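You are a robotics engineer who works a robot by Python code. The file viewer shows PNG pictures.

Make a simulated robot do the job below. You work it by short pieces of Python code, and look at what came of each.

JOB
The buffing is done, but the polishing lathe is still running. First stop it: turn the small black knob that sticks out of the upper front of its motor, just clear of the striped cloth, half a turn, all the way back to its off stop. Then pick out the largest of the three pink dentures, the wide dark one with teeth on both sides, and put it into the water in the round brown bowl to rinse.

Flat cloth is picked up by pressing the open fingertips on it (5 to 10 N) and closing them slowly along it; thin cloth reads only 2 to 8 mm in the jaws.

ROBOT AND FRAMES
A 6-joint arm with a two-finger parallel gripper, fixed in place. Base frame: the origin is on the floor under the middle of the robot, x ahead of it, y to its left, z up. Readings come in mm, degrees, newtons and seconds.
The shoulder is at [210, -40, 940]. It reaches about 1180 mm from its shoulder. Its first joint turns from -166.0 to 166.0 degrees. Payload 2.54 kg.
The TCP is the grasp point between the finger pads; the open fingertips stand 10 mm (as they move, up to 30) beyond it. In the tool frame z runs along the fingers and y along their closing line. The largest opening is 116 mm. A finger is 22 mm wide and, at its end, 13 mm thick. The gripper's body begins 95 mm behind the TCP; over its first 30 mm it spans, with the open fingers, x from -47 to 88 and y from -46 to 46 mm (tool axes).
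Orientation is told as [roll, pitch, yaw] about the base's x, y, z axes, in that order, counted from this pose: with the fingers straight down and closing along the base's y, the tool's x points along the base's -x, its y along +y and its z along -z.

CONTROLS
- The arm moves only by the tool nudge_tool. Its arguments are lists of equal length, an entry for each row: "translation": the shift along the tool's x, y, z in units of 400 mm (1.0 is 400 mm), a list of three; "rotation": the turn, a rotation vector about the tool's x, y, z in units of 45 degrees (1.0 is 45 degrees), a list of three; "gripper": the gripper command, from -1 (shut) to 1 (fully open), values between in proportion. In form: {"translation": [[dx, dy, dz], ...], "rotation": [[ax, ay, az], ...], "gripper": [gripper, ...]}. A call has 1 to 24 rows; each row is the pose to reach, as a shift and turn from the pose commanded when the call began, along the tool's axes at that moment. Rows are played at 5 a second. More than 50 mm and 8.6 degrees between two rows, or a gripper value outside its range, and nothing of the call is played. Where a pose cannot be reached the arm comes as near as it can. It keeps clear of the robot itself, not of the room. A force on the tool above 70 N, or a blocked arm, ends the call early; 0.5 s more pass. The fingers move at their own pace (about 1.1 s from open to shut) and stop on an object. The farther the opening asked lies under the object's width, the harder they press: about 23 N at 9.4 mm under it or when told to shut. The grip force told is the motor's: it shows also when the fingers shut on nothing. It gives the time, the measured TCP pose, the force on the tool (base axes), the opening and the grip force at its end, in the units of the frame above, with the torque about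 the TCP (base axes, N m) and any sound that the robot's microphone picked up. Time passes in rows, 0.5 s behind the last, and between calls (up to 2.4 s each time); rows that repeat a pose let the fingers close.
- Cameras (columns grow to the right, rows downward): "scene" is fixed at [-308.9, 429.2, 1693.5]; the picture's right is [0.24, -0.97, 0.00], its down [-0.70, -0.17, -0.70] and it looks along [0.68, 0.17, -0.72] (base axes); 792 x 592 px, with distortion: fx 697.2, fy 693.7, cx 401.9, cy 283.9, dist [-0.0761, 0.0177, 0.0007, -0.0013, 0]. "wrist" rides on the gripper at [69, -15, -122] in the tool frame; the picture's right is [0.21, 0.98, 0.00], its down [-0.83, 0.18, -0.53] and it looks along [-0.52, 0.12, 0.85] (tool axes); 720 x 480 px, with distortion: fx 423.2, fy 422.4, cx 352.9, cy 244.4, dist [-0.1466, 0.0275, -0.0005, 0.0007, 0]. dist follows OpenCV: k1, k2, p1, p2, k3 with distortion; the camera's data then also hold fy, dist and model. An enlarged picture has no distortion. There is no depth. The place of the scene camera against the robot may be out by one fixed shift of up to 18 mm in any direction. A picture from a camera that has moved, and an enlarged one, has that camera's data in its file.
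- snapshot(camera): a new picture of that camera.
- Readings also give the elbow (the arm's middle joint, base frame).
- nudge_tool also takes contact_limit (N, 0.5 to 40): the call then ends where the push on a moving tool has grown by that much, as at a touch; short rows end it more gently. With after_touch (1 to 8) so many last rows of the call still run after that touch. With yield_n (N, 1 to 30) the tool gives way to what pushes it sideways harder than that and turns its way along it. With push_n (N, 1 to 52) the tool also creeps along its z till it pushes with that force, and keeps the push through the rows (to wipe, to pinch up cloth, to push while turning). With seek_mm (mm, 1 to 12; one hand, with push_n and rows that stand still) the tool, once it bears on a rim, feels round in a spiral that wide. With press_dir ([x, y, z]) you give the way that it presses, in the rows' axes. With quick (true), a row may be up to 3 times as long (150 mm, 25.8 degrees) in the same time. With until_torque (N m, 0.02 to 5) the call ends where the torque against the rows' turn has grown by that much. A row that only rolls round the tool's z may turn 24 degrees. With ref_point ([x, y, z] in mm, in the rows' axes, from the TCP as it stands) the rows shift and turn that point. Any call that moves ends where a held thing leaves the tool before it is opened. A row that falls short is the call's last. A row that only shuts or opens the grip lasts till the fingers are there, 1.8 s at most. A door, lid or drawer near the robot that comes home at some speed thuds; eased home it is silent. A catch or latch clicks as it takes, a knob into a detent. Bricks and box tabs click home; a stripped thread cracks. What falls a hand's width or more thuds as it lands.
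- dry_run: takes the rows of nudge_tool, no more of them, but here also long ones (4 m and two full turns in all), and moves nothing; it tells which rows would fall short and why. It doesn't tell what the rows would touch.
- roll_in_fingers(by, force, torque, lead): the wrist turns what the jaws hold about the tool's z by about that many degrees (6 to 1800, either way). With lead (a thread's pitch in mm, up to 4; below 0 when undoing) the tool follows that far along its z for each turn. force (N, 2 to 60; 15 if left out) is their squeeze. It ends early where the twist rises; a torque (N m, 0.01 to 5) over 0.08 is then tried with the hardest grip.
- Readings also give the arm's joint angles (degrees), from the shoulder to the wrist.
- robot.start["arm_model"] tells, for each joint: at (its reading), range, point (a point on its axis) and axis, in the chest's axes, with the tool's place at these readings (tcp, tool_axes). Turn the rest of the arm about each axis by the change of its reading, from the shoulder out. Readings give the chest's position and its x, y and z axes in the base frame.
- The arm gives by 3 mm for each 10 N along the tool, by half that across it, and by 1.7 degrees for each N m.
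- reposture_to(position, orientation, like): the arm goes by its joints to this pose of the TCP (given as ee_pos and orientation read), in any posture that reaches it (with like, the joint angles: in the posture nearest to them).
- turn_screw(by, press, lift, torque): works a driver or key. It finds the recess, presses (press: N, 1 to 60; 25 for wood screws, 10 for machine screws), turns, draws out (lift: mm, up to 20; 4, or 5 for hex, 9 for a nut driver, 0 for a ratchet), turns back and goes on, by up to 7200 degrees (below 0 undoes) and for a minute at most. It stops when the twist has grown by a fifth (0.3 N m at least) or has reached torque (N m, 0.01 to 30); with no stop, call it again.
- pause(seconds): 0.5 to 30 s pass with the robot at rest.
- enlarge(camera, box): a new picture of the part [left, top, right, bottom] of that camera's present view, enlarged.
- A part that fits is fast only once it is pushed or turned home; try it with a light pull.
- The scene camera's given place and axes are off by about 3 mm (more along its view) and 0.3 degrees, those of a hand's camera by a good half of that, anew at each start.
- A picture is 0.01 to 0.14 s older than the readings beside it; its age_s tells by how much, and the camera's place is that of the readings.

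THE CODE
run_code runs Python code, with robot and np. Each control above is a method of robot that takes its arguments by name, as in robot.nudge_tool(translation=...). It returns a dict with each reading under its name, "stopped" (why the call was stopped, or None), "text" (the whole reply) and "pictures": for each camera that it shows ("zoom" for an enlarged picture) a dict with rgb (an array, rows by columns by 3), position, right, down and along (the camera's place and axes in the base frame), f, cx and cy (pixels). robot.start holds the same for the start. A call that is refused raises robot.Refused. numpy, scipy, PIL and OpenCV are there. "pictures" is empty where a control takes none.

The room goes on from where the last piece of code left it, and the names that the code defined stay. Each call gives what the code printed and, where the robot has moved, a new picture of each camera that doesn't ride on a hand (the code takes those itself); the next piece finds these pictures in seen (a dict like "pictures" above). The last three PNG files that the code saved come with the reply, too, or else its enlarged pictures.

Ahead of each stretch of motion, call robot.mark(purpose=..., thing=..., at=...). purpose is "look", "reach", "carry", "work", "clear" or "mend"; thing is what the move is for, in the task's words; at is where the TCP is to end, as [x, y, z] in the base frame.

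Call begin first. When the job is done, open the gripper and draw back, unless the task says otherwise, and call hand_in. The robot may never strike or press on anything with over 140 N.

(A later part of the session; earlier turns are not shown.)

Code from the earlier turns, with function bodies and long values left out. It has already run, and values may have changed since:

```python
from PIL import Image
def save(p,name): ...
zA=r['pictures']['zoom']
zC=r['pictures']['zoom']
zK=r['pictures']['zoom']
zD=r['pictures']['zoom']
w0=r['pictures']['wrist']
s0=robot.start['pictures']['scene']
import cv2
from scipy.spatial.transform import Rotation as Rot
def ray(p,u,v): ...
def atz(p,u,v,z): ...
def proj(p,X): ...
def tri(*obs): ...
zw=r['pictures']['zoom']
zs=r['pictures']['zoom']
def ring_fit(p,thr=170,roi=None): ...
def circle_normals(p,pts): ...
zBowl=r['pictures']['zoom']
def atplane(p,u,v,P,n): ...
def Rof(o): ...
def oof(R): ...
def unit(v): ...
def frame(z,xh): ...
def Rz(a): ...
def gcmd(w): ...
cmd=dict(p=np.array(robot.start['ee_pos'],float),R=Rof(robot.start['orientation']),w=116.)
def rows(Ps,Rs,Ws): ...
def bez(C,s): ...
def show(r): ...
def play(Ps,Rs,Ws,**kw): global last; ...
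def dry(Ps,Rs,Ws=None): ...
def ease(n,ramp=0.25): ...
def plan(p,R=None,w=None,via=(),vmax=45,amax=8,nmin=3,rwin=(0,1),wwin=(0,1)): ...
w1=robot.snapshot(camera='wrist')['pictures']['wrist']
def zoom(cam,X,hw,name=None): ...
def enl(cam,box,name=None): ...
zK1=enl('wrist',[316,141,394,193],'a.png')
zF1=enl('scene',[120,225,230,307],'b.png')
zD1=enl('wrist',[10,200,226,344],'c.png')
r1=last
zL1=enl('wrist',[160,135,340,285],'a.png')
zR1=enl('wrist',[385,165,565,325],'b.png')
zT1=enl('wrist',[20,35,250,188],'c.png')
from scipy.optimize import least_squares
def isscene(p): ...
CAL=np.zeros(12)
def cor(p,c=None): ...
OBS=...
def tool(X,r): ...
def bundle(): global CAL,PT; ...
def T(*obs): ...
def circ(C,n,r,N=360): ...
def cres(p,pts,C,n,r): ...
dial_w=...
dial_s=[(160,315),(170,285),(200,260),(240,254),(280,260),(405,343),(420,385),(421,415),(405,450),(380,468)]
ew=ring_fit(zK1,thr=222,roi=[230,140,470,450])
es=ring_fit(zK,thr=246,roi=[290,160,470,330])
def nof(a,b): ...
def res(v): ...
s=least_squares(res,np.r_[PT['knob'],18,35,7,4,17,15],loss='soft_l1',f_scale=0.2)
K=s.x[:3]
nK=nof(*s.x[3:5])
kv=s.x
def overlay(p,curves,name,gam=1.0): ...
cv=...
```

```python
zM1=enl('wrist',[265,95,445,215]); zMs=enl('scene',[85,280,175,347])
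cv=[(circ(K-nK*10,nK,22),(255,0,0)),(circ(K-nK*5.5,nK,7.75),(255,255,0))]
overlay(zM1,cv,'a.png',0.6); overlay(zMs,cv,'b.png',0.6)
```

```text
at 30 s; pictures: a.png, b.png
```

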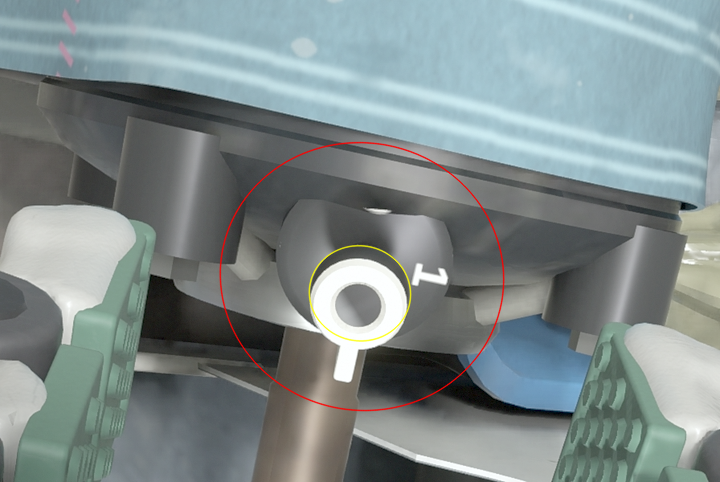

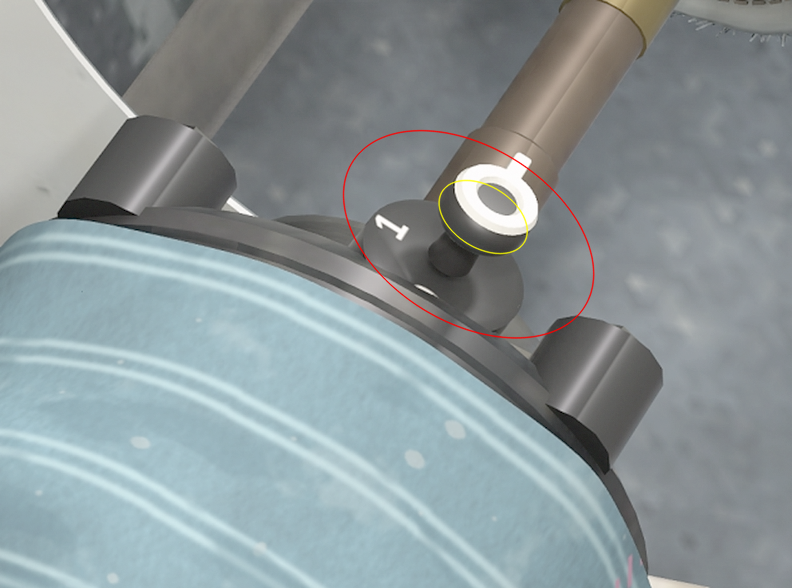

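```python
rim_w=[(218,152),(300,172),(400,192),(500,211),(600,228),(40,105),(110,127)]
rim_s=[(250,232),(350,268),(400,293),(450,324),(500,362),(550,408)]
# shaft axis from centre points in both views
def res(v):
    C=v[:3]; a=unit([1,v[3],0])
    out=list(cres(zMs,rim_s,C,a,v[4]))
    c=proj(cor(zM1),circ(C,a,v[4],3000)); cc=circ(C,a,v[4],3000); vis=(cc-C)@nK>0
    out+= [np.linalg.norm(c[vis]-p,axis=1).min()/6.3 for p in rim_w]
    for p,u,w in [(zM1,296,470),(zM1,312,385),(w1,326,280),(zMs,575,60),(zMs,500,165),(zA,385,125)]:
        o,d=ray(cor(p),u,w); out.append((C-o)@unit(np.cross(a,d)))
    return np.array(out)
s=least_squares(res,[226,986,919,0,60]); print(s.x,s.fun)
Cr=s.x[:3]; ar=unit([1,s.x[3],0]); Rr=s.x[4]
def kc(X): X=np.atleast_2d(X)-K; h=X@nK; return np.c_[np.linalg.norm(X-np.outer(h,nK),axis=1),h]
for dx in (0,-4):
    k=kc(circ(Cr+ar*dx,ar,Rr,120)); print(dx,k[(k[:,0]<28)&(k[:,1]>-40)])
for o in [((zM1,303,46),(zMs,414,459)),((zM1,218,152),(zMs,548,405)),((zM1,127,117),(zMs,608,468))]:
    X,e=T(*o); print(X,e,kc(X),np.linalg.norm((X-Cr)[1:]))
```

```text
code7:7: RuntimeWarning: invalid value encountered in divide
  def unit(v): v=np.array(v,float); return v/np.linalg.norm(v)
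Traceback (most recent call last):
  File "code15", line 13, in <module>
    s=least_squares(res,[226,986,919,0,60]); print(s.x,s.fun)
  File "code15", line 9, in res
    out+= [np.linalg.norm(c[vis]-p,axis=1).min()/6.3 for p in rim_w]
           ~~~~~~~~~~~~~~~~~~~~~~~~~~~~~~~~~~~^^
ValueError: zero-size array to reduction operation minimum which has no identity
at 30 s; pictures: none, as the robot has not moved
```

```python
def circ(C,n,r,N=360):
    F=frame(n,[1,0,0] if abs(n[0])<0.9 else [0,1,0]); t=np.linspace(0,2*np.pi,N); return C+r*(np.outer(np.cos(t),F[:,0])+np.outer(np.sin(t),F[:,1]))
s=least_squares(res,[226,986,919,0,60]); print(s.x,s.fun)
Cr=s.x[:3]; ar=unit([1,s.x[3],0]); Rr=s.x[4]
def kc(X): X=np.atleast_2d(X)-K; h=X@nK; return np.c_[np.linalg.norm(X-np.outer(h,nK),axis=1),h]
for dx in (0,-4):
    k=kc(circ(Cr+ar*dx,ar,Rr,120)); print(dx,k[(k[:,0]<28)&(k[:,1]>-40)])
for o in [((zM1,303,46),(zMs,414,459)),((zM1,218,152),(zMs,548,405)),((zM1,127,117),(zMs,608,468))]:
    X,e=T(*o); print(X,e,kc(X),np.linalg.norm((X-Cr)[1:]))
cv=[(circ(Cr,ar,Rr),(255,0,0)),(circ(Cr-4*ar,ar,Rr),(255,255,0))]
overlay(zM1,cv,'a.png',0.6); overlay(zMs,cv,'b.png',0.6)
```

```text
[230.194 998.053 913.008   0.003  61.309] [ 0.024  0.355  0.411  0.17  -0.305 -0.639  0.048  0.324  0.094  0.166
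  0.548  0.012  0.084  0.657  0.876 -0.362 -0.508 -1.05   0.803]
0 [[ 26.569 -23.973]
 [ 24.095 -22.691]
 [ 21.665 -21.559]
 [ 19.33  -20.58 ]
 [ 17.163 -19.757]
 [ 15.267 -19.092]
 [ 13.785 -18.587]
 [ 12.885 -18.244]
 [ 12.706 -18.063]
 [ 13.285 -18.045]
 [ 14.53  -18.189]
 [ 16.283 -18.497]
 [ 18.387 -18.966]
 [ 20.718 -19.595]
 [ 23.191 -20.383]
 [ 25.744 -21.328]]
-4 [[ 26.093 -23.893]
 [ 23.924 -22.76 ]
 [ 21.886 -21.781]
 [ 20.046 -20.958]
 [ 18.492 -20.294]
 [ 17.324 -19.789]
 [ 16.642 -19.445]
 [ 16.517 -19.264]
 [ 16.967 -19.246]
 [ 17.95  -19.391]
 [ 19.377 -19.698]
 [ 21.149 -20.167]
 [ 23.172 -20.797]
 [ 25.37  -21.585]
 [ 27.682 -22.53 ]]
[211.96  957.126 944.134] [1.2, 1.2] [[ 30.65  -34.435]] 51.41830992412457
[230.395 944.594 941.673] [0.4, 0.4] [[ 28.478 -23.195]] 60.65950752581317
[228.176 935.165 929.901] [0.2, 0.2] [[ 42.759 -26.962]] 65.11780659158404
at 30 s; pictures: a.png, b.png
```

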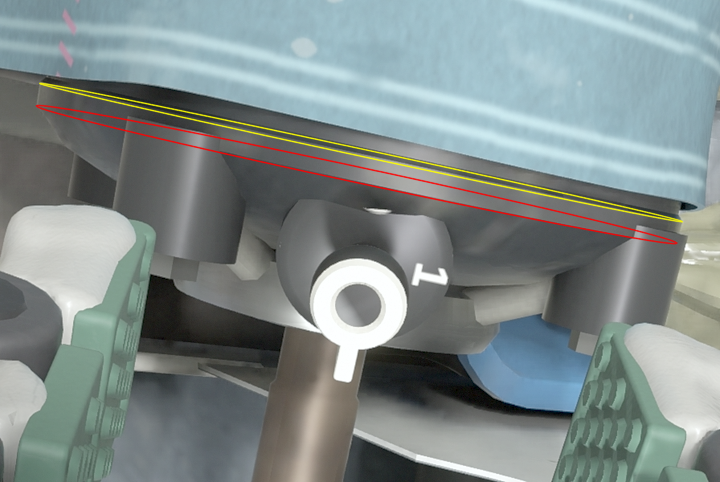

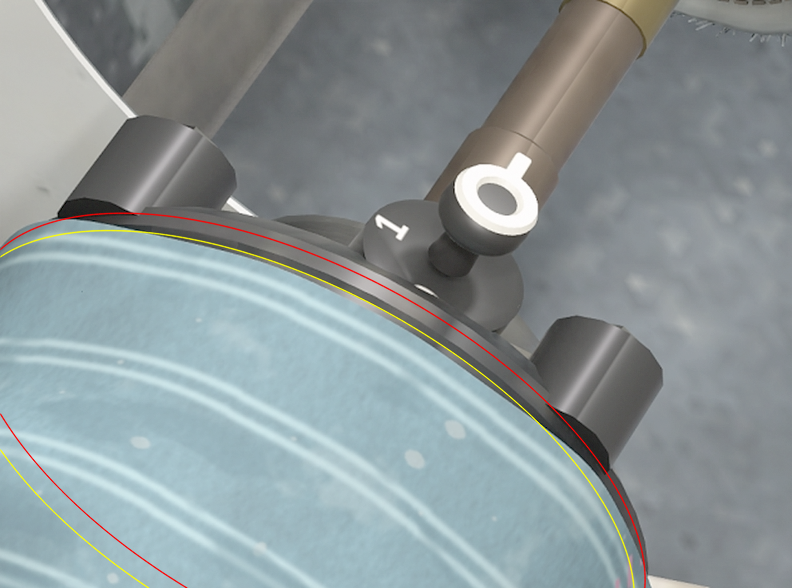

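```python
Rk=frame(-nK,[-1,0,0])
robot.mark(purpose='reach',thing='small black knob of the polishing lathe',at=(K+nK*18).tolist())
pl=plan(K+nK*33,Rk,30,via=[K+nK*65],vmax=18)
r2=play(*pl)
w2=robot.snapshot(camera='wrist')['pictures']['wrist']
zK2=zoom('wrist',K,90); zF2=zoom('scene',K+nK*10,45)
cv=[(circ(K,nK,kv[5]),(255,0,0)),(circ(K-nK*kv[7],nK,kv[8]),(0,255,0))]
overlay(zK2,cv,'a.png',0.8); overlay(zF2,cv,'b.png',0.8)
print(cmd['p'],oof(cmd['R']),tool(K,r2))
```

```text
{'t': 31.2, 'stopped': None, 'ee_pos': [259.3, 934.4, 996.6], 'orientation': [40.1, 13.7, 11.3], 'ft_force': [0.3, -0.7, -0.1], 'wrist_torque': [-0.05, 0.04, -0.06], 'gripper_width': 30.8, 'grasp_force': 0.1, 'joint angles': [-81.5, 50.1, 0.0, 96.6, 27.7, 56.9, 66.7]}
[257.822 933.522 997.297] [40.213 13.606 11.248] [ 1.68  -0.176 32.407]
at 32 s; pictures: scene, a.png, b.png
```

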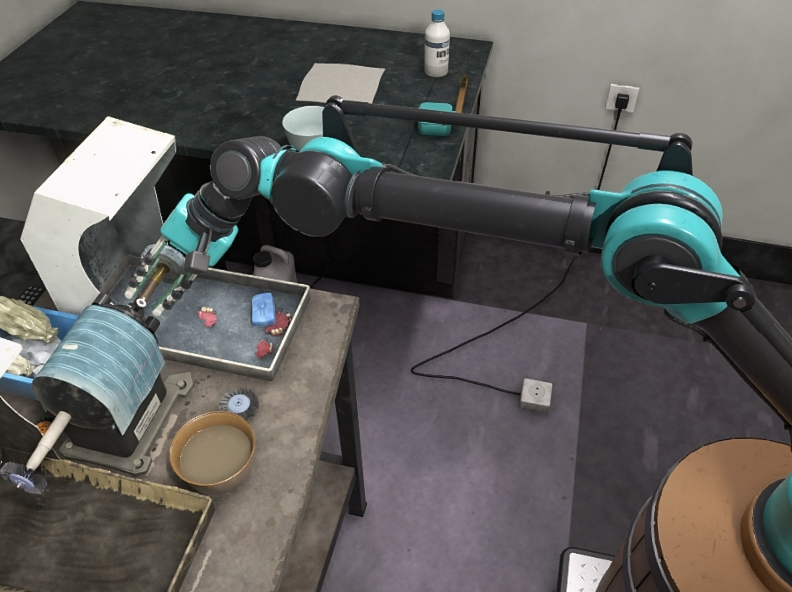

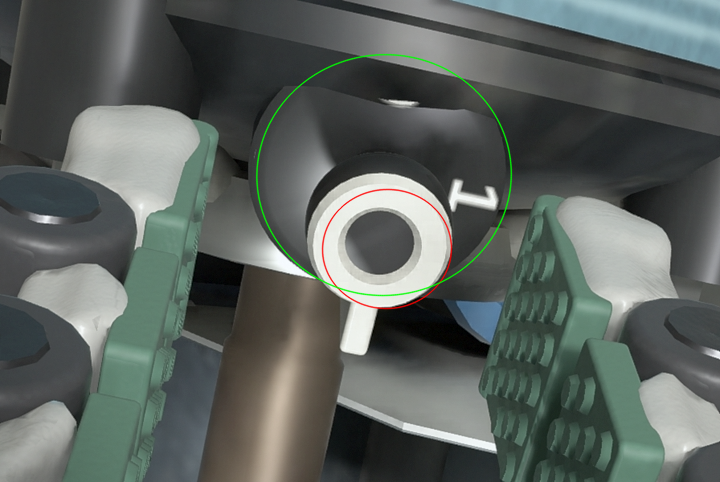

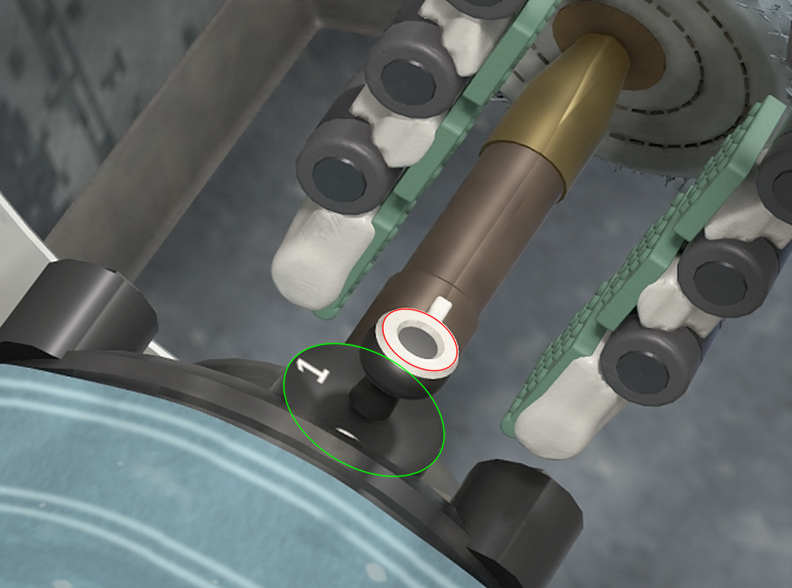

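```python
e2=ring_fit(zK2,thr=205,roi=[300,165,455,360])
print(zK2['rgb'][245,300:350:3].min(1))
for thr in (205,210,215,220):
    try: print(thr,[e for e,_ in ring_fit(zK2,thr=thr,roi=[300,165,452,360])])
    except Exception as ex: print(ex)
def campose(w):
    Bt=Rof(robot.start['orientation']).T@np.array([w0['right'],w0['down'],w0['along']]).T
    pt=tool(w0['position'],robot.start)
    R=np.array([w['right'],w['down'],w['along']]).T@Bt.T
    return dict(ee_pos=w['position']-R@pt,orientation=oof(R))
print(campose(w1),campose(zK1),campose(w2),campose(zK2),sep='\n')
zK2b=enl('wrist',[225,160,495,340],'a.png'); print(campose(zK2b))
zD2=enl('wrist',[0,230,240,390],'b.png')
```

```text
[ 68  69  67 123 156 229 225 225 227 227 229 226 234 191 182 129 103]
205 [((380.2454528808594, 243.01007080078125), (125.25692749023438, 134.79713439941406), 54.51840591430664), ((379.4421691894531, 245.69590759277344), (78.79057312011719, 85.23648071289062), 87.80628204345703)]
210 [((379.436767578125, 242.35935974121094), (124.59451293945312, 135.40676879882812), 36.90070343017578), ((379.4124755859375, 245.7745819091797), (79.06380462646484, 85.40779113769531), 86.92642974853516)]
215 [((375.70416259765625, 252.5894775390625), (108.90933227539062, 161.95899963378906), 18.585309982299805), ((419.57354736328125, 262.14453125), (4.019585132598877, 11.523950576782227), 11.285172462463379)]
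220 [((372.6043701171875, 254.90078735351562), (106.94428253173828, 158.4535369873047), 22.057546615600586), ((399.3959655761719, 189.303955078125), (24.372957229614258, 64.93833923339844), 107.98998260498047)]
{'ee_pos': array([ 254.823,  883.978, 1061.737]), 'orientation': array([36.848, 13.076,  9.651])}
{'ee_pos': array([ 254.809,  883.906, 1061.651]), 'orientation': array([36.863, 13.076,  9.659])}
{'ee_pos': array([258.887, 931.659, 996.505]), 'orientation': array([40.127, 13.631, 11.544])}
{'ee_pos': array([258.915, 931.645, 996.504]), 'orientation': array([40.12 , 13.62 , 11.539])}
{'ee_pos': array([258.93 , 931.531, 996.603]), 'orientation': array([40.113, 13.611, 11.534])}
at 35 s; pictures: a.png, b.png
```

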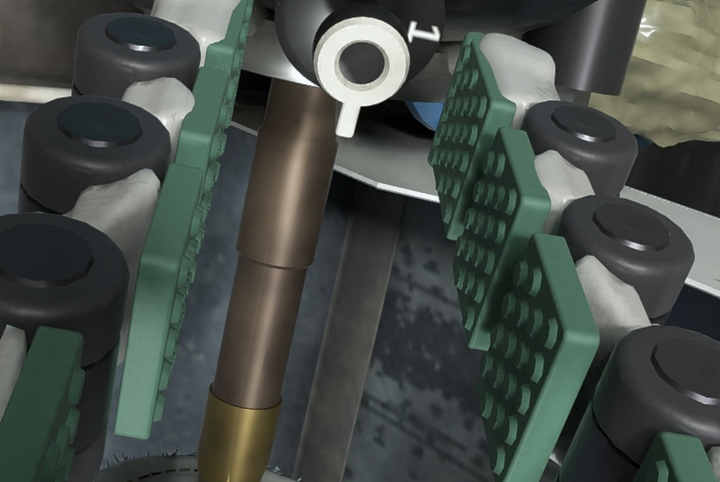

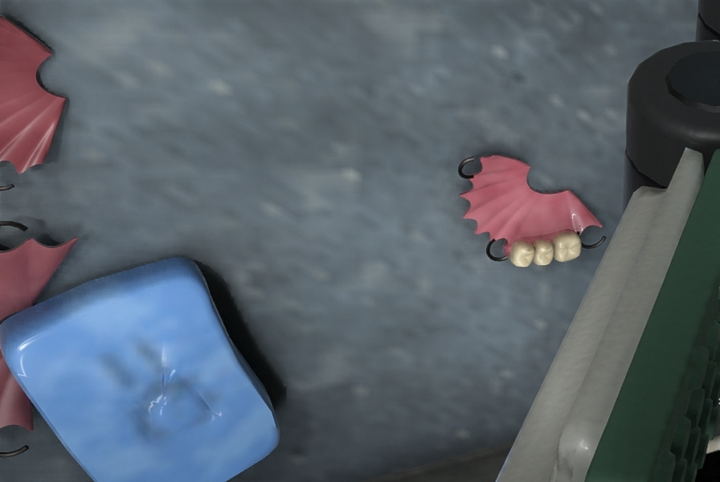

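```python
rp=robot.pause(seconds=0.5); show(rp)
r1=campose(zL1); r2=campose(zK2b)
OBS.update({'l1':[(zK2b,138,32),(zF2,644,372)],'l2':[(zK2b,98,121),(zF2,720,283)],'r1':[(zK2b,582,122),(zF2,339,180)],'r2':[(zK2b,631,224),(zF2,409,82)],
 'knob':[(zK1,354.2,275.4),(zK,383,247.6),(zK2,379.4,245.7)],'ptr':[(zK1,318,448),(zK,425,181),(zK2,352,352)],'one':[(zK1,493,198),(zK,225,307),(zK2,455,192)],
 'dtip':[(zD1,326,226),(zD,279,318),(zD2,78,238)],'dtip2':[(zD1,285,385),(zD,397,157),(zD2,32,431)],'d3':[(zD2,604,227),(zC,85,209)]})
def bundle(verbose=True):
    global CAL,PT
    names=list(OBS); X0=np.array([tri(*OBS[n])[0] for n in names])
    def res(v):
        c=v[:12]; X=dict(zip(names,v[12:].reshape(-1,3))); out=[c[:3]/10,c[3:6]/0.25,c[6:9]/1.5,c[9:]/0.15]
        for n in names:
            for p,u,w in OBS[n]:
                q=cor(p,c); dist=np.linalg.norm(X[n]-q['position']); sg=np.hypot(1.5,0.15*p['f']/dist)
                out.append((proj(q,X[n])[0]-[u,w])/sg)
        for A,B,rr in [('L1','R1',r1),('L2','R2',r1),('L3','R3',r1),('l1','r1',r2),('l2','r2',r2)]:
            a,b=tool(X[A],rr),tool(X[B],rr); out.append(np.array([a[0]-b[0],a[1]+b[1],a[2]-b[2]])/0.4)
        out.append([(tool(X['L1'],r1)[0]-tool(X['L3'],r1)[0])/0.3,(tool(X['L1'],r1)[0]-tool(X['l1'],r2)[0])/0.3])
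        zs_=np.array([X[n][2] for n in ('st1','st2','s1','s2','s3')]); out.append((zs_-zs_.mean())/0.3)
        return np.concatenate(out)
    s=least_squares(res,np.r_[CAL,X0.ravel()]); CAL=s.x[:12]; PT=dict(zip(names,s.x[12:].reshape(-1,3)))
    sd=np.sqrt(np.diag(np.linalg.inv(s.jac.T@s.jac)))
    print('cost',s.cost,'cal',CAL,'sd',sd[:12])
    for i,n in enumerate(names): print(n,PT[n],sd[12+3*i:15+3*i],tool(PT[n],r2) if n[0] in 'lrkpo' else '')
bundle()
for o in [((zK2,208,123),(zF2,506,430)),((zK2,544,197),(zF2,325,318))]:
    X,e=T(*o); print('pad tip',tool(X,r2),e)
# pad faces seen by the wrist camera, in the plane of the +y pad
Rt=Rof(r2['orientation'])
for uv in [(537,200),(481,392),(573,290)]: print(tool(atplane(cor(zK2),*uv,r2['ee_pos']+Rt[:,1]*16.2,Rt[:,1]),r2))
for uv in [(532,200),(470,345),(493,100),(447,236)]: print(tool(atplane(cor(zK2b),*uv,r2['ee_pos']+Rt[:,1]*16.4,Rt[:,1]),r2))
```

```text
{'t': 37.6, 'stopped': None, 'ee_pos': [259.5, 934.2, 996.9], 'orientation': [40.1, 13.7, 11.3], 'ft_force': [-1.2, -0.1, 0.3], 'wrist_torque': [0.05, 0.0, -0.02], 'gripper_width': 30.8, 'grasp_force': 0.1, 'joint angles': [-81.5, 50.0, 0.0, 96.5, 27.7, 56.9, 66.7]}
cost 39.814299530570295 cal [ -8.749  -4.027 -16.451  -0.198   0.39    0.207  -1.356   1.76    0.927
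   0.09   -0.333   0.113] sd [1.819 2.18  2.53  0.094 0.106 0.077 0.387 1.393 1.326 0.076 0.079 0.047]
L1 [ 243.889  855.951 1040.183] [1.438 0.885 1.335] 
L2 [ 250.385  841.575 1059.651] [1.45  0.863 1.341] 
L3 [ 257.413  827.953 1077.513] [1.441 0.816 1.282] 
R1 [ 243.836  912.853 1081.15 ] [1.438 1.02  1.233] 
R2 [ 250.418  899.282 1100.968] [1.441 1.015 1.211] 
R3 [ 257.322  886.699 1119.912] [1.436 0.973 1.17 ] 
brush [230.8   829.127 787.814] [1.56  1.074 1.989] 
st1 [217.499 914.26  773.802] [1.562 1.205 1.738] 
st2 [236.798 895.349 773.806] [1.555 1.178 1.739] 
knob [249.515 954.145 971.95 ] [1.445 1.108 1.355] [-1.23   2.234 34.66 ]
ptr [261.446 956.675 968.797] [1.447 1.131 1.379] [-13.825   2.18   34.868]
one [243.876 971.037 964.675] [1.449 1.14  1.352] [-0.855 10.872 51.844]
dtip [381.921 847.071 786.019] [1.673 1.089 2.04 ] 
dtip2 [432.707 838.183 786.702] [1.807 1.093 2.12 ] 
bc [507.678 710.143 773.12 ] [1.667 1.25  1.89 ] 
s1 [478.309 749.746 773.758] [1.62  1.167 1.74 ] 
s2 [456.362 738.896 773.758] [1.604 1.142 1.741] 
s3 [442.69  729.79  773.706] [1.595 1.125 1.741] 
tc [485.298 796.528 803.819] [1.599 1.194 1.769] 
tc2 [292.162 796.739 804.362] [1.565 1.034 1.996] 
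l1 [247.857 910.802 976.401] [1.445 0.983 1.319] [  9.818 -28.764   6.055]
l2 [255.567 896.297 993.785] [1.439 0.971 1.338] [  9.386 -29.221 -17.854]
r1 [ 247.805  955.714 1012.149] [1.44  1.089 1.226] [ 9.553 28.637  6.236]
r2 [ 255.411  941.987 1030.679] [1.432 1.088 1.21 ] [  9.338  29.505 -18.03 ]
d3 [396.767 976.941 787.704] [2.79  2.295 4.023] 
pad tip [  8.532 -17.148  33.23 ] [0.0, 0.0]
pad tip [ 7.691 16.924 34.14 ] [0.0, 0.0]
[ 7.441 16.2   33.622]
[-14.8    16.2    33.509]
[10.    16.2    7.573]
[ 12.71   16.4   -23.305]
[ -9.84   16.4   -19.607]
[10.009 16.4    6.079]
[-12.177  16.4     7.674]
at 38 s; pictures: scene
```

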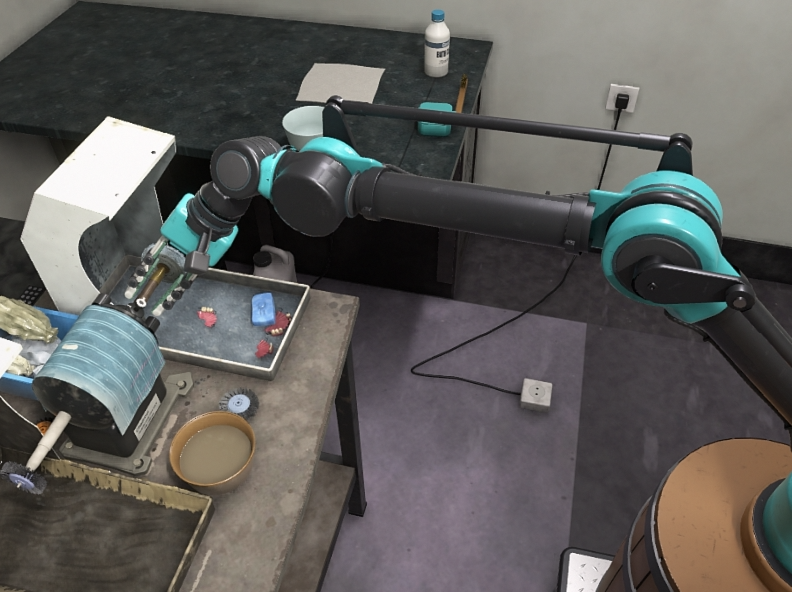

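```python
rd1=dict(ee_pos=[255.3,883.1,1060.8],orientation=[36.7,13.2,9.6])
ST=[(w0,robot.start),(w1,rd1),(w2,rp)]
for w,rr in ST:
    R=Rof(rr['orientation']); print(tool(w['position'],rr),R.T@w['along'],R.T@w['right'])
def mount():
    ps=[tool(w['position'],rr) for w,rr in ST]
    Bs=Rot.from_matrix([Rof(rr['orientation']).T@np.array([w['right'],w['down'],w['along']]).T for w,rr in ST])
    return np.mean(ps,0),Bs.mean().as_matrix()
MP,MB=mount()
def stn(p): return int(np.argmin([np.linalg.norm(w['position']-p['position']) for w,_ in ST]))
CAL=np.zeros(12+6*len(ST))
def tpose(i,c=None):
    c=CAL if c is None else c; e=c[12+6*i:18+6*i] if len(c)>=18+6*i else np.zeros(6); rr=ST[i][1]
    return np.array(rr['ee_pos'])+e[:3],Rof(rr['orientation'])@Rot.from_rotvec(e[3:],degrees=True).as_matrix()
def cor(p,c=None):
    c=CAL if c is None else c; q=dict(p)
    if isscene(p):
        B=np.array([p['right'],p['down'],p['along']]).T; q['position']=np.array(p['position'])+B@c[:3]; B2=B@Rot.from_rotvec(c[3:6],degrees=True).as_matrix()
    else:
        P,R=tpose(stn(p),c); q['position']=P+R@(MP+c[6:9]); B2=R@MB@Rot.from_rotvec(c[9:12],degrees=True).as_matrix()
    q['right'],q['down'],q['along']=B2.T; return q
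def tl(X,i,c=None): P,R=tpose(i,c); return R.T@(X-P)
OBS.update({'lt':[(zK2,208,123),(zF2,506,430)],'rt':[(zK2,544,197),(zF2,325,318)],'Lt':[(zL1,526,57),(zF1,408,479)],'Rt':[(zR1,187,38),(zF1,184,342)]})
SYM=[('L1','R1',1),('L2','R2',1),('L3','R3',1),('l1','r1',2),('l2','r2',2),('lt','rt',2),('Lt','Rt',1)]
def bundle(showpts=None):
    global CAL,PT
    nc=12+6*len(ST); CAL=np.r_[CAL,np.zeros(nc-len(CAL))]
    names=list(OBS); X0=np.array([T(*OBS[n])[0] for n in names])
    def res(v):
        c=v[:nc]; X=dict(zip(names,v[nc:].reshape(-1,3))); out=[c[:3]/10,c[3:6]/0.25,c[6:9]/1.5,c[9:12]/0.2]
        e=c[12:].reshape(-1,6); out+=[e[:,:3].ravel()/0.8,e[:,3:].ravel()/0.12]
        cache={}
        for n in names:
            for p,u,w in OBS[n]:
                if id(p) not in cache: cache[id(p)]=cor(p,c)
                q=cache[id(p)]; dist=np.linalg.norm(X[n]-q['position']); sg=np.hypot(1.5,0.15*p['f']/dist)
                out.append((proj(q,X[n])[0]-[u,w])/sg)
        for A,B,i in SYM:
            a,b=tl(X[A],i,c),tl(X[B],i,c); out.append(np.array([a[0]-b[0],a[1]+b[1],a[2]-b[2]])/0.5)
        out.append([(tl(X['L1'],1,c)[0]-tl(X['L3'],1,c)[0])/0.3,(tl(X['L1'],1,c)[0]-tl(X['l1'],2,c)[0])/0.2,(tl(X['R1'],1,c)[0]-tl(X['r1'],2,c)[0])/0.2])
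        # the pad is symmetric about the tool's yz plane
        P,R=tpose(2,c); yy=tl(X['rt'],2,c)[1]-0.7; q=cache[id(zK2)]
        out.append([(tl(atplane(q,537,200,P+R[:,1]*yy,R[:,1]),2,c)[0]+tl(atplane(q,481,392,P+R[:,1]*yy,R[:,1]),2,c)[0])/1.5])
        zs_=np.array([X[n][2] for n in ('st1','st2','s1','s2','s3')]); out.append((zs_-zs_.mean())/0.3)
        return np.concatenate(out)
    s=least_squares(res,np.r_[CAL,X0.ravel()]); CAL=s.x[:nc]; PT=dict(zip(names,s.x[nc:].reshape(-1,3)))
    print('cost',s.cost,'cal\n',CAL.reshape(-1,6))
    for i,n in enumerate(names):
        if showpts is None or n in showpts: print(n,PT[n],tl(PT[n],2) if n[0] in 'lrkpo' else (tl(PT[n],1) if n[0] in 'LR' else ''))
bundle()
```

```text
[  68.3    -13.988 -121.725] [-0.521  0.113  0.846] [0.214 0.977 0.001]
[  68.954  -13.156 -121.714] [-0.522  0.116  0.845] [ 0.216  0.976 -0.001]
[  69.01   -16.414 -122.891] [-0.519  0.115  0.847] [0.218 0.976 0.001]
cost 15.533530339473051 cal
 [[-5.042 -2.809 -6.735 -0.118 -0.009  0.298]
 [-0.541 -1.421 -0.284 -0.109  0.149  0.041]
 [ 0.145  0.141 -0.025 -0.    -0.029  0.014]
 [-0.165  0.551  0.896 -0.048  0.028  0.018]
 [ 0.044 -0.719 -0.914  0.038 -0.016 -0.047]]
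L1 [ 242.148  854.502 1043.004] [ 12.92  -34.599   1.92 ]
L2 [ 248.697  840.299 1062.021] [ 13.294 -35.059 -22.695]
L3 [ 255.599  826.715 1079.703] [ 12.923 -35.794 -46.021]
R1 [ 242.205  910.945 1083.322] [12.929 34.765  2.027]
R2 [ 248.771  897.597 1102.781] [ 13.25   35.257 -22.459]
R3 [ 255.606  885.043 1121.531] [ 13.02   35.982 -46.024]
brush [229.898 830.046 792.615] 
st1 [216.407 914.261 779.639] 
st2 [235.52  895.576 779.643] 
knob [248.018 952.919 975.312] [ 2.391  2.25  30.451]
ptr [259.797 955.47  972.234] [-10.046   2.299  30.684]
one [242.463 969.755 968.109] [ 2.77  10.887 47.523]
dtip [380.899 849.618 788.213] 
dtip2 [431.48  840.856 788.82 ] 
bc [503.152 713.436 778.46 ] 
s1 [473.564 752.358 779.689] 
s2 [451.813 741.445 779.677] 
s3 [438.277 732.315 779.611] 
tc [479.837 798.106 810.605] 
tc2 [290.581 798.024 809.084] 
l1 [246.568 910.361 979.504] [ 12.884 -28.332   2.424]
l2 [253.772 895.667 997.132] [ 12.987 -28.779 -21.625]
r1 [ 246.448  954.489 1014.668] [12.88  28.093  2.596]
r2 [ 253.742  940.516 1033.122] [ 12.954  28.725 -21.665]
d3 [396.74  979.918 789.015] 
lt [239.722 935.852 966.199] [ 11.401 -16.756  29.581]
rt [239.842 962.121 986.987] [11.182 16.742 29.733]
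Lt [ 236.054  879.09  1027.752] [ 11.285 -23.504  29.28 ]
Rt [ 236.299  917.153 1055.042] [11.116 23.332 29.215]
at 38 s; pictures: none, as the robot has not moved
```

```python
K=PT['knob']
tgt=cmd['p']+cmd['R']@np.array([2.2,2.2,13.3])
pl=plan(tgt,None,24,vmax=6)
r3=play(*pl)
w3=robot.snapshot(camera='wrist')['pictures']['wrist']
zK3=enl('wrist',[280,150,460,270]); zF3=enl('scene',[100,265,190,332],'b.png')
def camtool(p):
    q=dict(p); q['position']=MP+CAL[6:9]; q['right'],q['down'],q['along']=(MB@Rot.from_rotvec(CAL[9:12],degrees=True).as_matrix()).T; return q
def ov_tool(p,curves,name):
    im=p['rgb'].copy(); q=camtool(p)
    for c,col in curves: cv2.polylines(im,[np.round(proj(q,c)*16).astype(np.int32)],False,col,1,cv2.LINE_AA,4)
    Image.fromarray(im).save(name)
ez=np.array([0,0,1.])
ov_tool(zK3,[(circ(ez*17.2,ez,6.5),(255,0,0)),(circ(ez*17.2,ez,4.3),(255,0,0)),(circ(ez*36.2,ez,14.1),(0,255,0))],'a.png')
print(tgt, np.array(r3['ee_pos'])-rp['ee_pos'], cmd['R'].T@(np.array(r3['ee_pos'])-rp['ee_pos']))
```

```text
{'t': 41.2, 'stopped': None, 'ee_pos': [253.1, 942.5, 989.8], 'orientation': [39.9, 13.8, 11.3], 'ft_force': [-0.2, -0.2, -0.1], 'wrist_torque': [-0.01, -0.01, -0.01], 'gripper_width': 23.6, 'grasp_force': 0.0, 'joint angles': [-82.0, 51.9, 0.0, 95.9, 27.3, 56.9, 67.3]}
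[251.707 942.774 989.324] [-6.4  8.3 -7.1] [ 2.857  2.007 12.168]
at 42 s; pictures: scene, b.png, a.png
```

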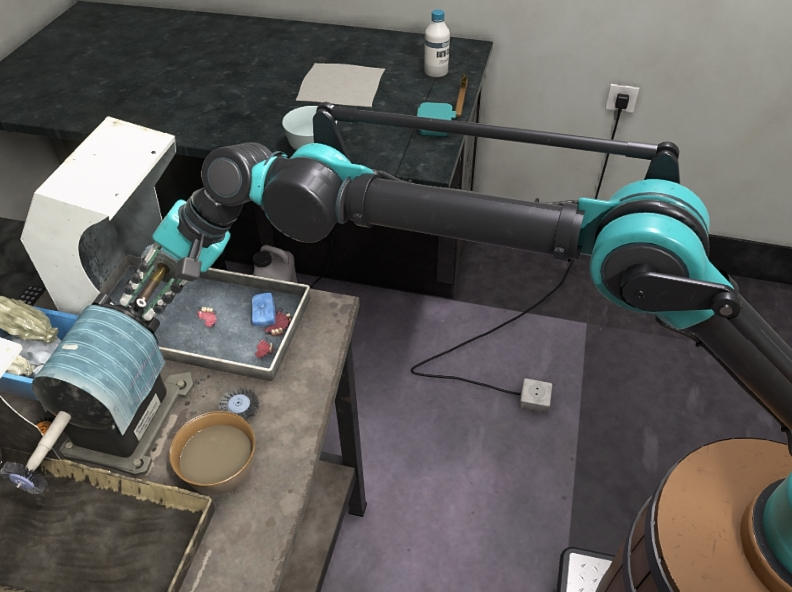

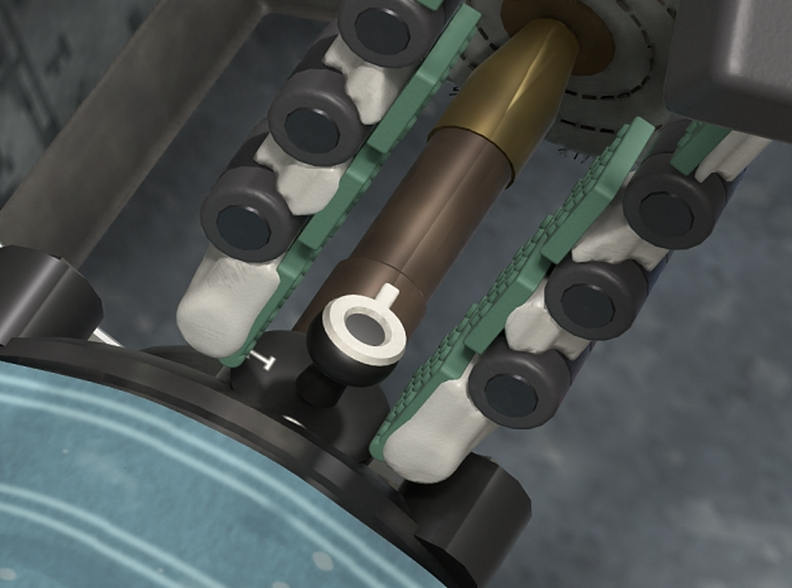

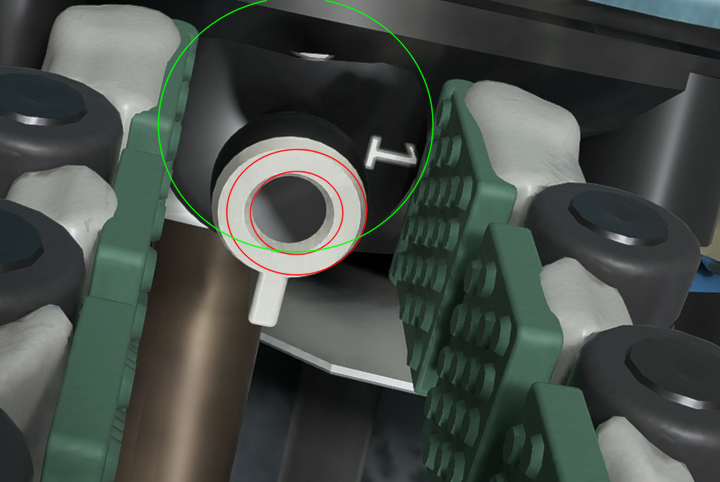

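```python
tgt=cmd['p']+cmd['R']@np.array([0,-0.7,0.5])
r4=play([tgt]*4,[cmd['R']]*4,[12,0,0,0])
print(r4['text'])
zK4=enl('wrist',[280,150,460,270]); zF4=enl('scene',[100,265,190,332],'b.png')
ov_tool(zK4,[(circ(ez*17.2,ez,6.5),(255,0,0)),(circ(ez*17.2,ez,4.3),(255,0,0))],'a.png')
ang=[4,12,24,37,50,63,76,89,102,115,128,140,151,160,167,172,176,179,182,185,188]
turn=([cmd['p']]*len(ang),[cmd['R']@Rz(-a) for a in ang],[0]*len(ang))
rw=dict(translation=[[0,0,0]]*len(ang),rotation=[[0,0,-a/45] for a in ang],gripper=[-1]*len(ang))
print(robot.dry_run(**rw)['text'])
```

```text
{'t': 45.6, 'stopped': None, 'ee_pos': [252.4, 942.7, 988.7], 'orientation': [40.0, 13.9, 11.4], 'ft_force': [0.6, 0.7, 0.5], 'wrist_torque': [0.04, 0.03, -0.04], 'gripper_width': 14.6, 'grasp_force': 21.7, 'joint angles': [-82.0, 51.6, 0.0, 96.3, 27.6, 56.7, 67.2]}
t: 45.6
ee_pos: [252.4, 942.7, 988.7]
orientation: [40.0, 13.9, 11.4]
ft_force: [0.6, 0.7, 0.5]
mean force: [1.03, 0.85, 0.22]
wrist_torque: [0.04, 0.03, -0.04]
gripper_width: 14.6
grasp_force: 21.7
joint angles: [-82.0, 51.6, 0.0, 96.3, 27.6, 56.7, 67.2]
elbow: [255.8, 304.2, 1215.9]
joints allow a turn about the tool's z of: [100.0, -240.0]
chest position: [210.4, 2.3, 938.8]
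chest axes: [[1.0, 0.0, -0.0006], [0.0, 1.0, -0.0024], [0.0006, 0.0024, 1.0]]
every row is in reach
at 47 s; pictures: scene, b.png, a.png
```

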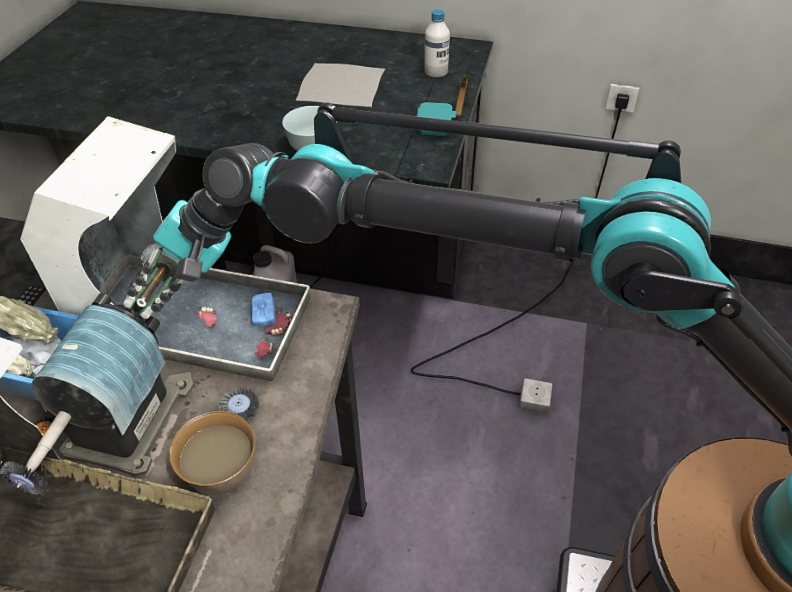

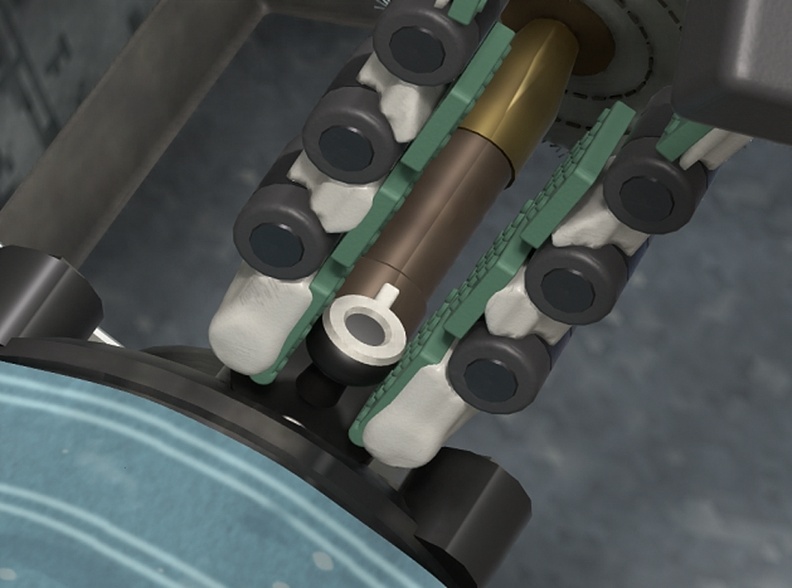

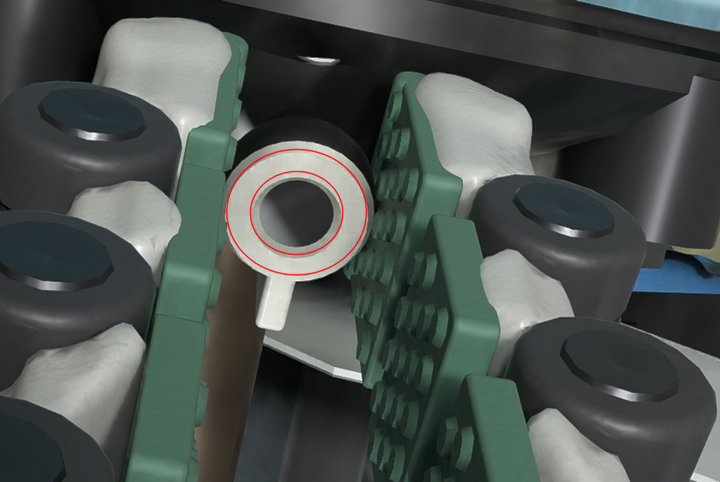

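```python
robot.mark(purpose='work',thing='small black knob: half a turn back to its off stop',at=cmd['p'].tolist())
Rk0=cmd['R'].copy()
r5=robot.nudge_tool(**rw,until_torque=0.25); print(r5['text'])
Rn=Rof(r5['orientation']); M=Rof(r4['orientation']).T@Rn; a5=(-np.degrees(np.arctan2(M[1,0],M[0,0])))%360
print('turned',a5,'torque about z',Rn[:,2]@r5['wrist_torque'])
if r5['stopped'] is None: cmd['R']=Rk0@Rz(-ang[-1])
else: cmd['R']=Rk0@Rz(-a5)
zK5=enl('wrist',[280,150,460,270],'a.png'); zF5=enl('scene',[100,265,190,332],'b.png')
w5=robot.snapshot(camera='wrist')['pictures']['wrist']; save(w5,'c.png')
```

```text
t: 51.2
ee_pos: [252.6, 942.7, 988.6]
orientation: [-41.3, -8.5, -163.0]
ft_force: [2.6, 2.2, -0.4]
wrist_torque: [0.02, 0.07, -0.14]
gripper_width: 14.5
grasp_force: 21.3
joint angles: [-82.1, 51.5, 0.0, 96.3, 27.0, 56.5, -120.0]
elbow: [258.5, 303.8, 1219.3]
joints allow a turn about the tool's z of: [290.0, -50.0]
chest position: [210.4, 2.4, 938.8]
chest axes: [[1.0, 0.0001, -0.0006], [-0.0001, 1.0, -0.0025], [0.0006, 0.0025, 1.0]]
heard: click, click
turned 187.68346391694655 torque about z 0.13994731234971003
at 51 s; pictures: scene, a.png, b.png, c.png
```

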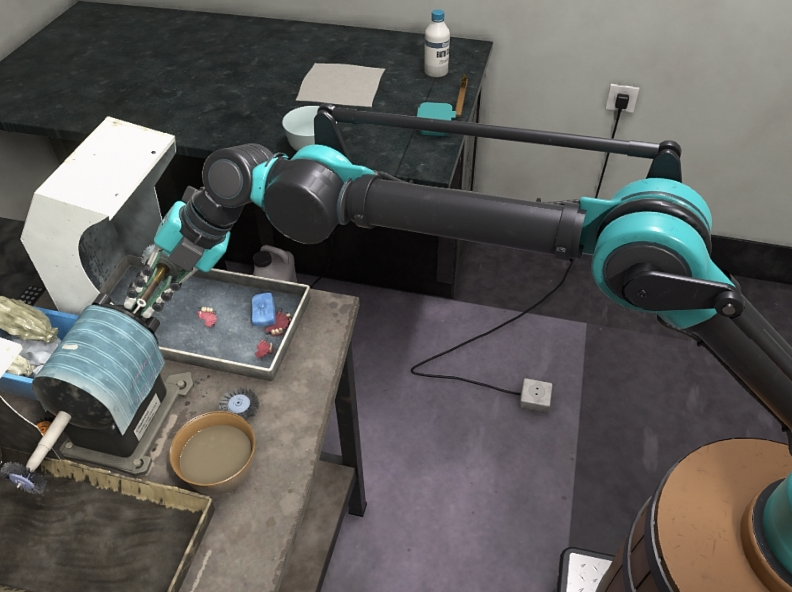

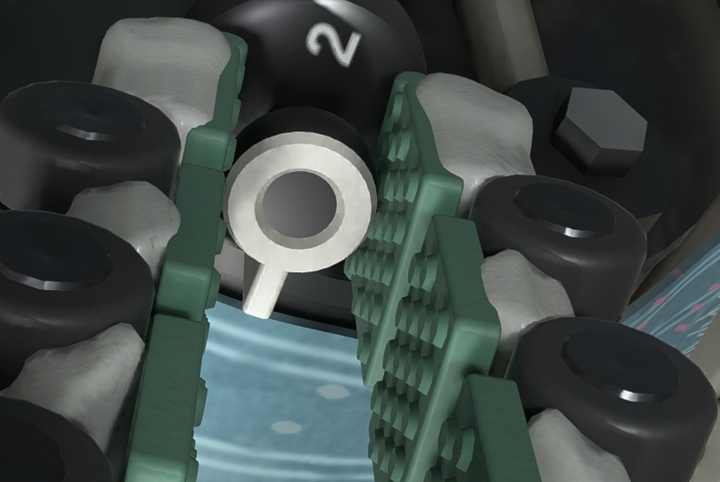

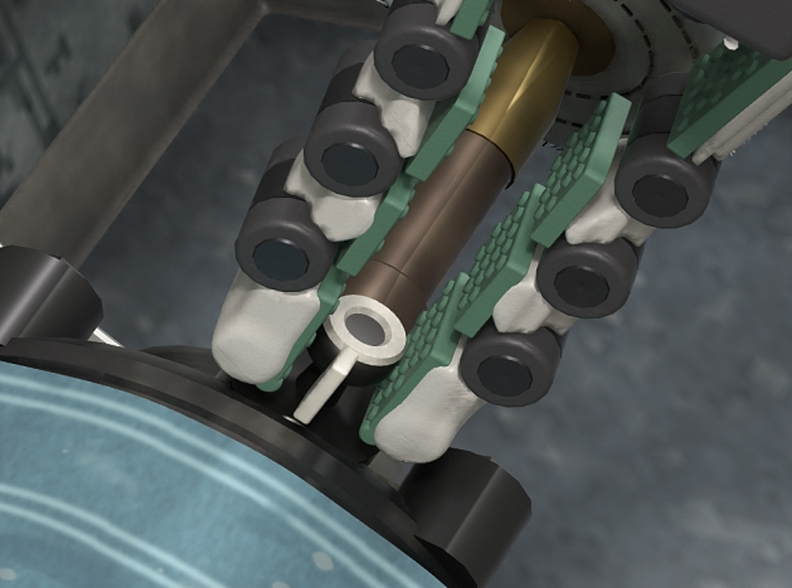

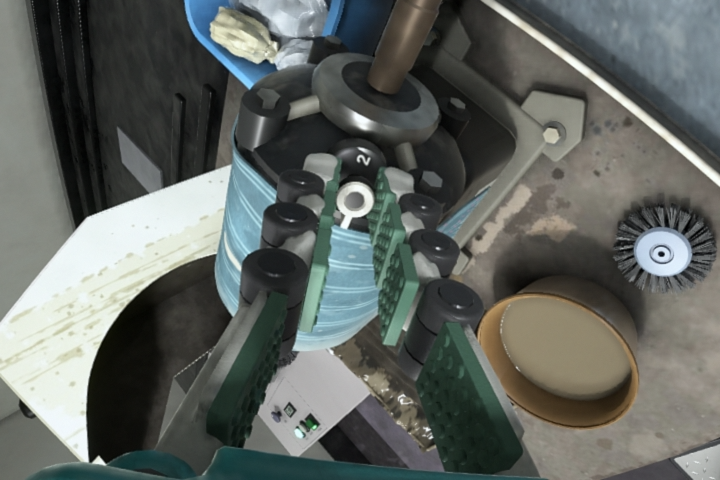

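```python
zB5=enl('wrist',[420,235,720,435],'a.png'); zT5=enl('wrist',[495,80,720,290],'b.png')
ims=[]
for i in range(4):
    ims.append(enl('scene',[0,450,64,498])['rgb'][::2,::2]); rr=robot.pause(seconds=0.7); print(rr['t'],[l for l in rr['text'].split('\n') if 'heard' in l])
print([np.abs(a.astype(float)-b).mean() for a,b in zip(ims[:-1],ims[1:])])
Image.fromarray(np.vstack([np.hstack(ims[:2]),np.hstack(ims[2:])])).save('c.png')
```

```text
52.2 []
52.9 []
53.6 []
54.3 []
[np.float64(1.4131507821984013), np.float64(0.803385327194851), np.float64(0.8037918871252204)]
at 54 s; pictures: scene, a.png, b.png, c.png
```

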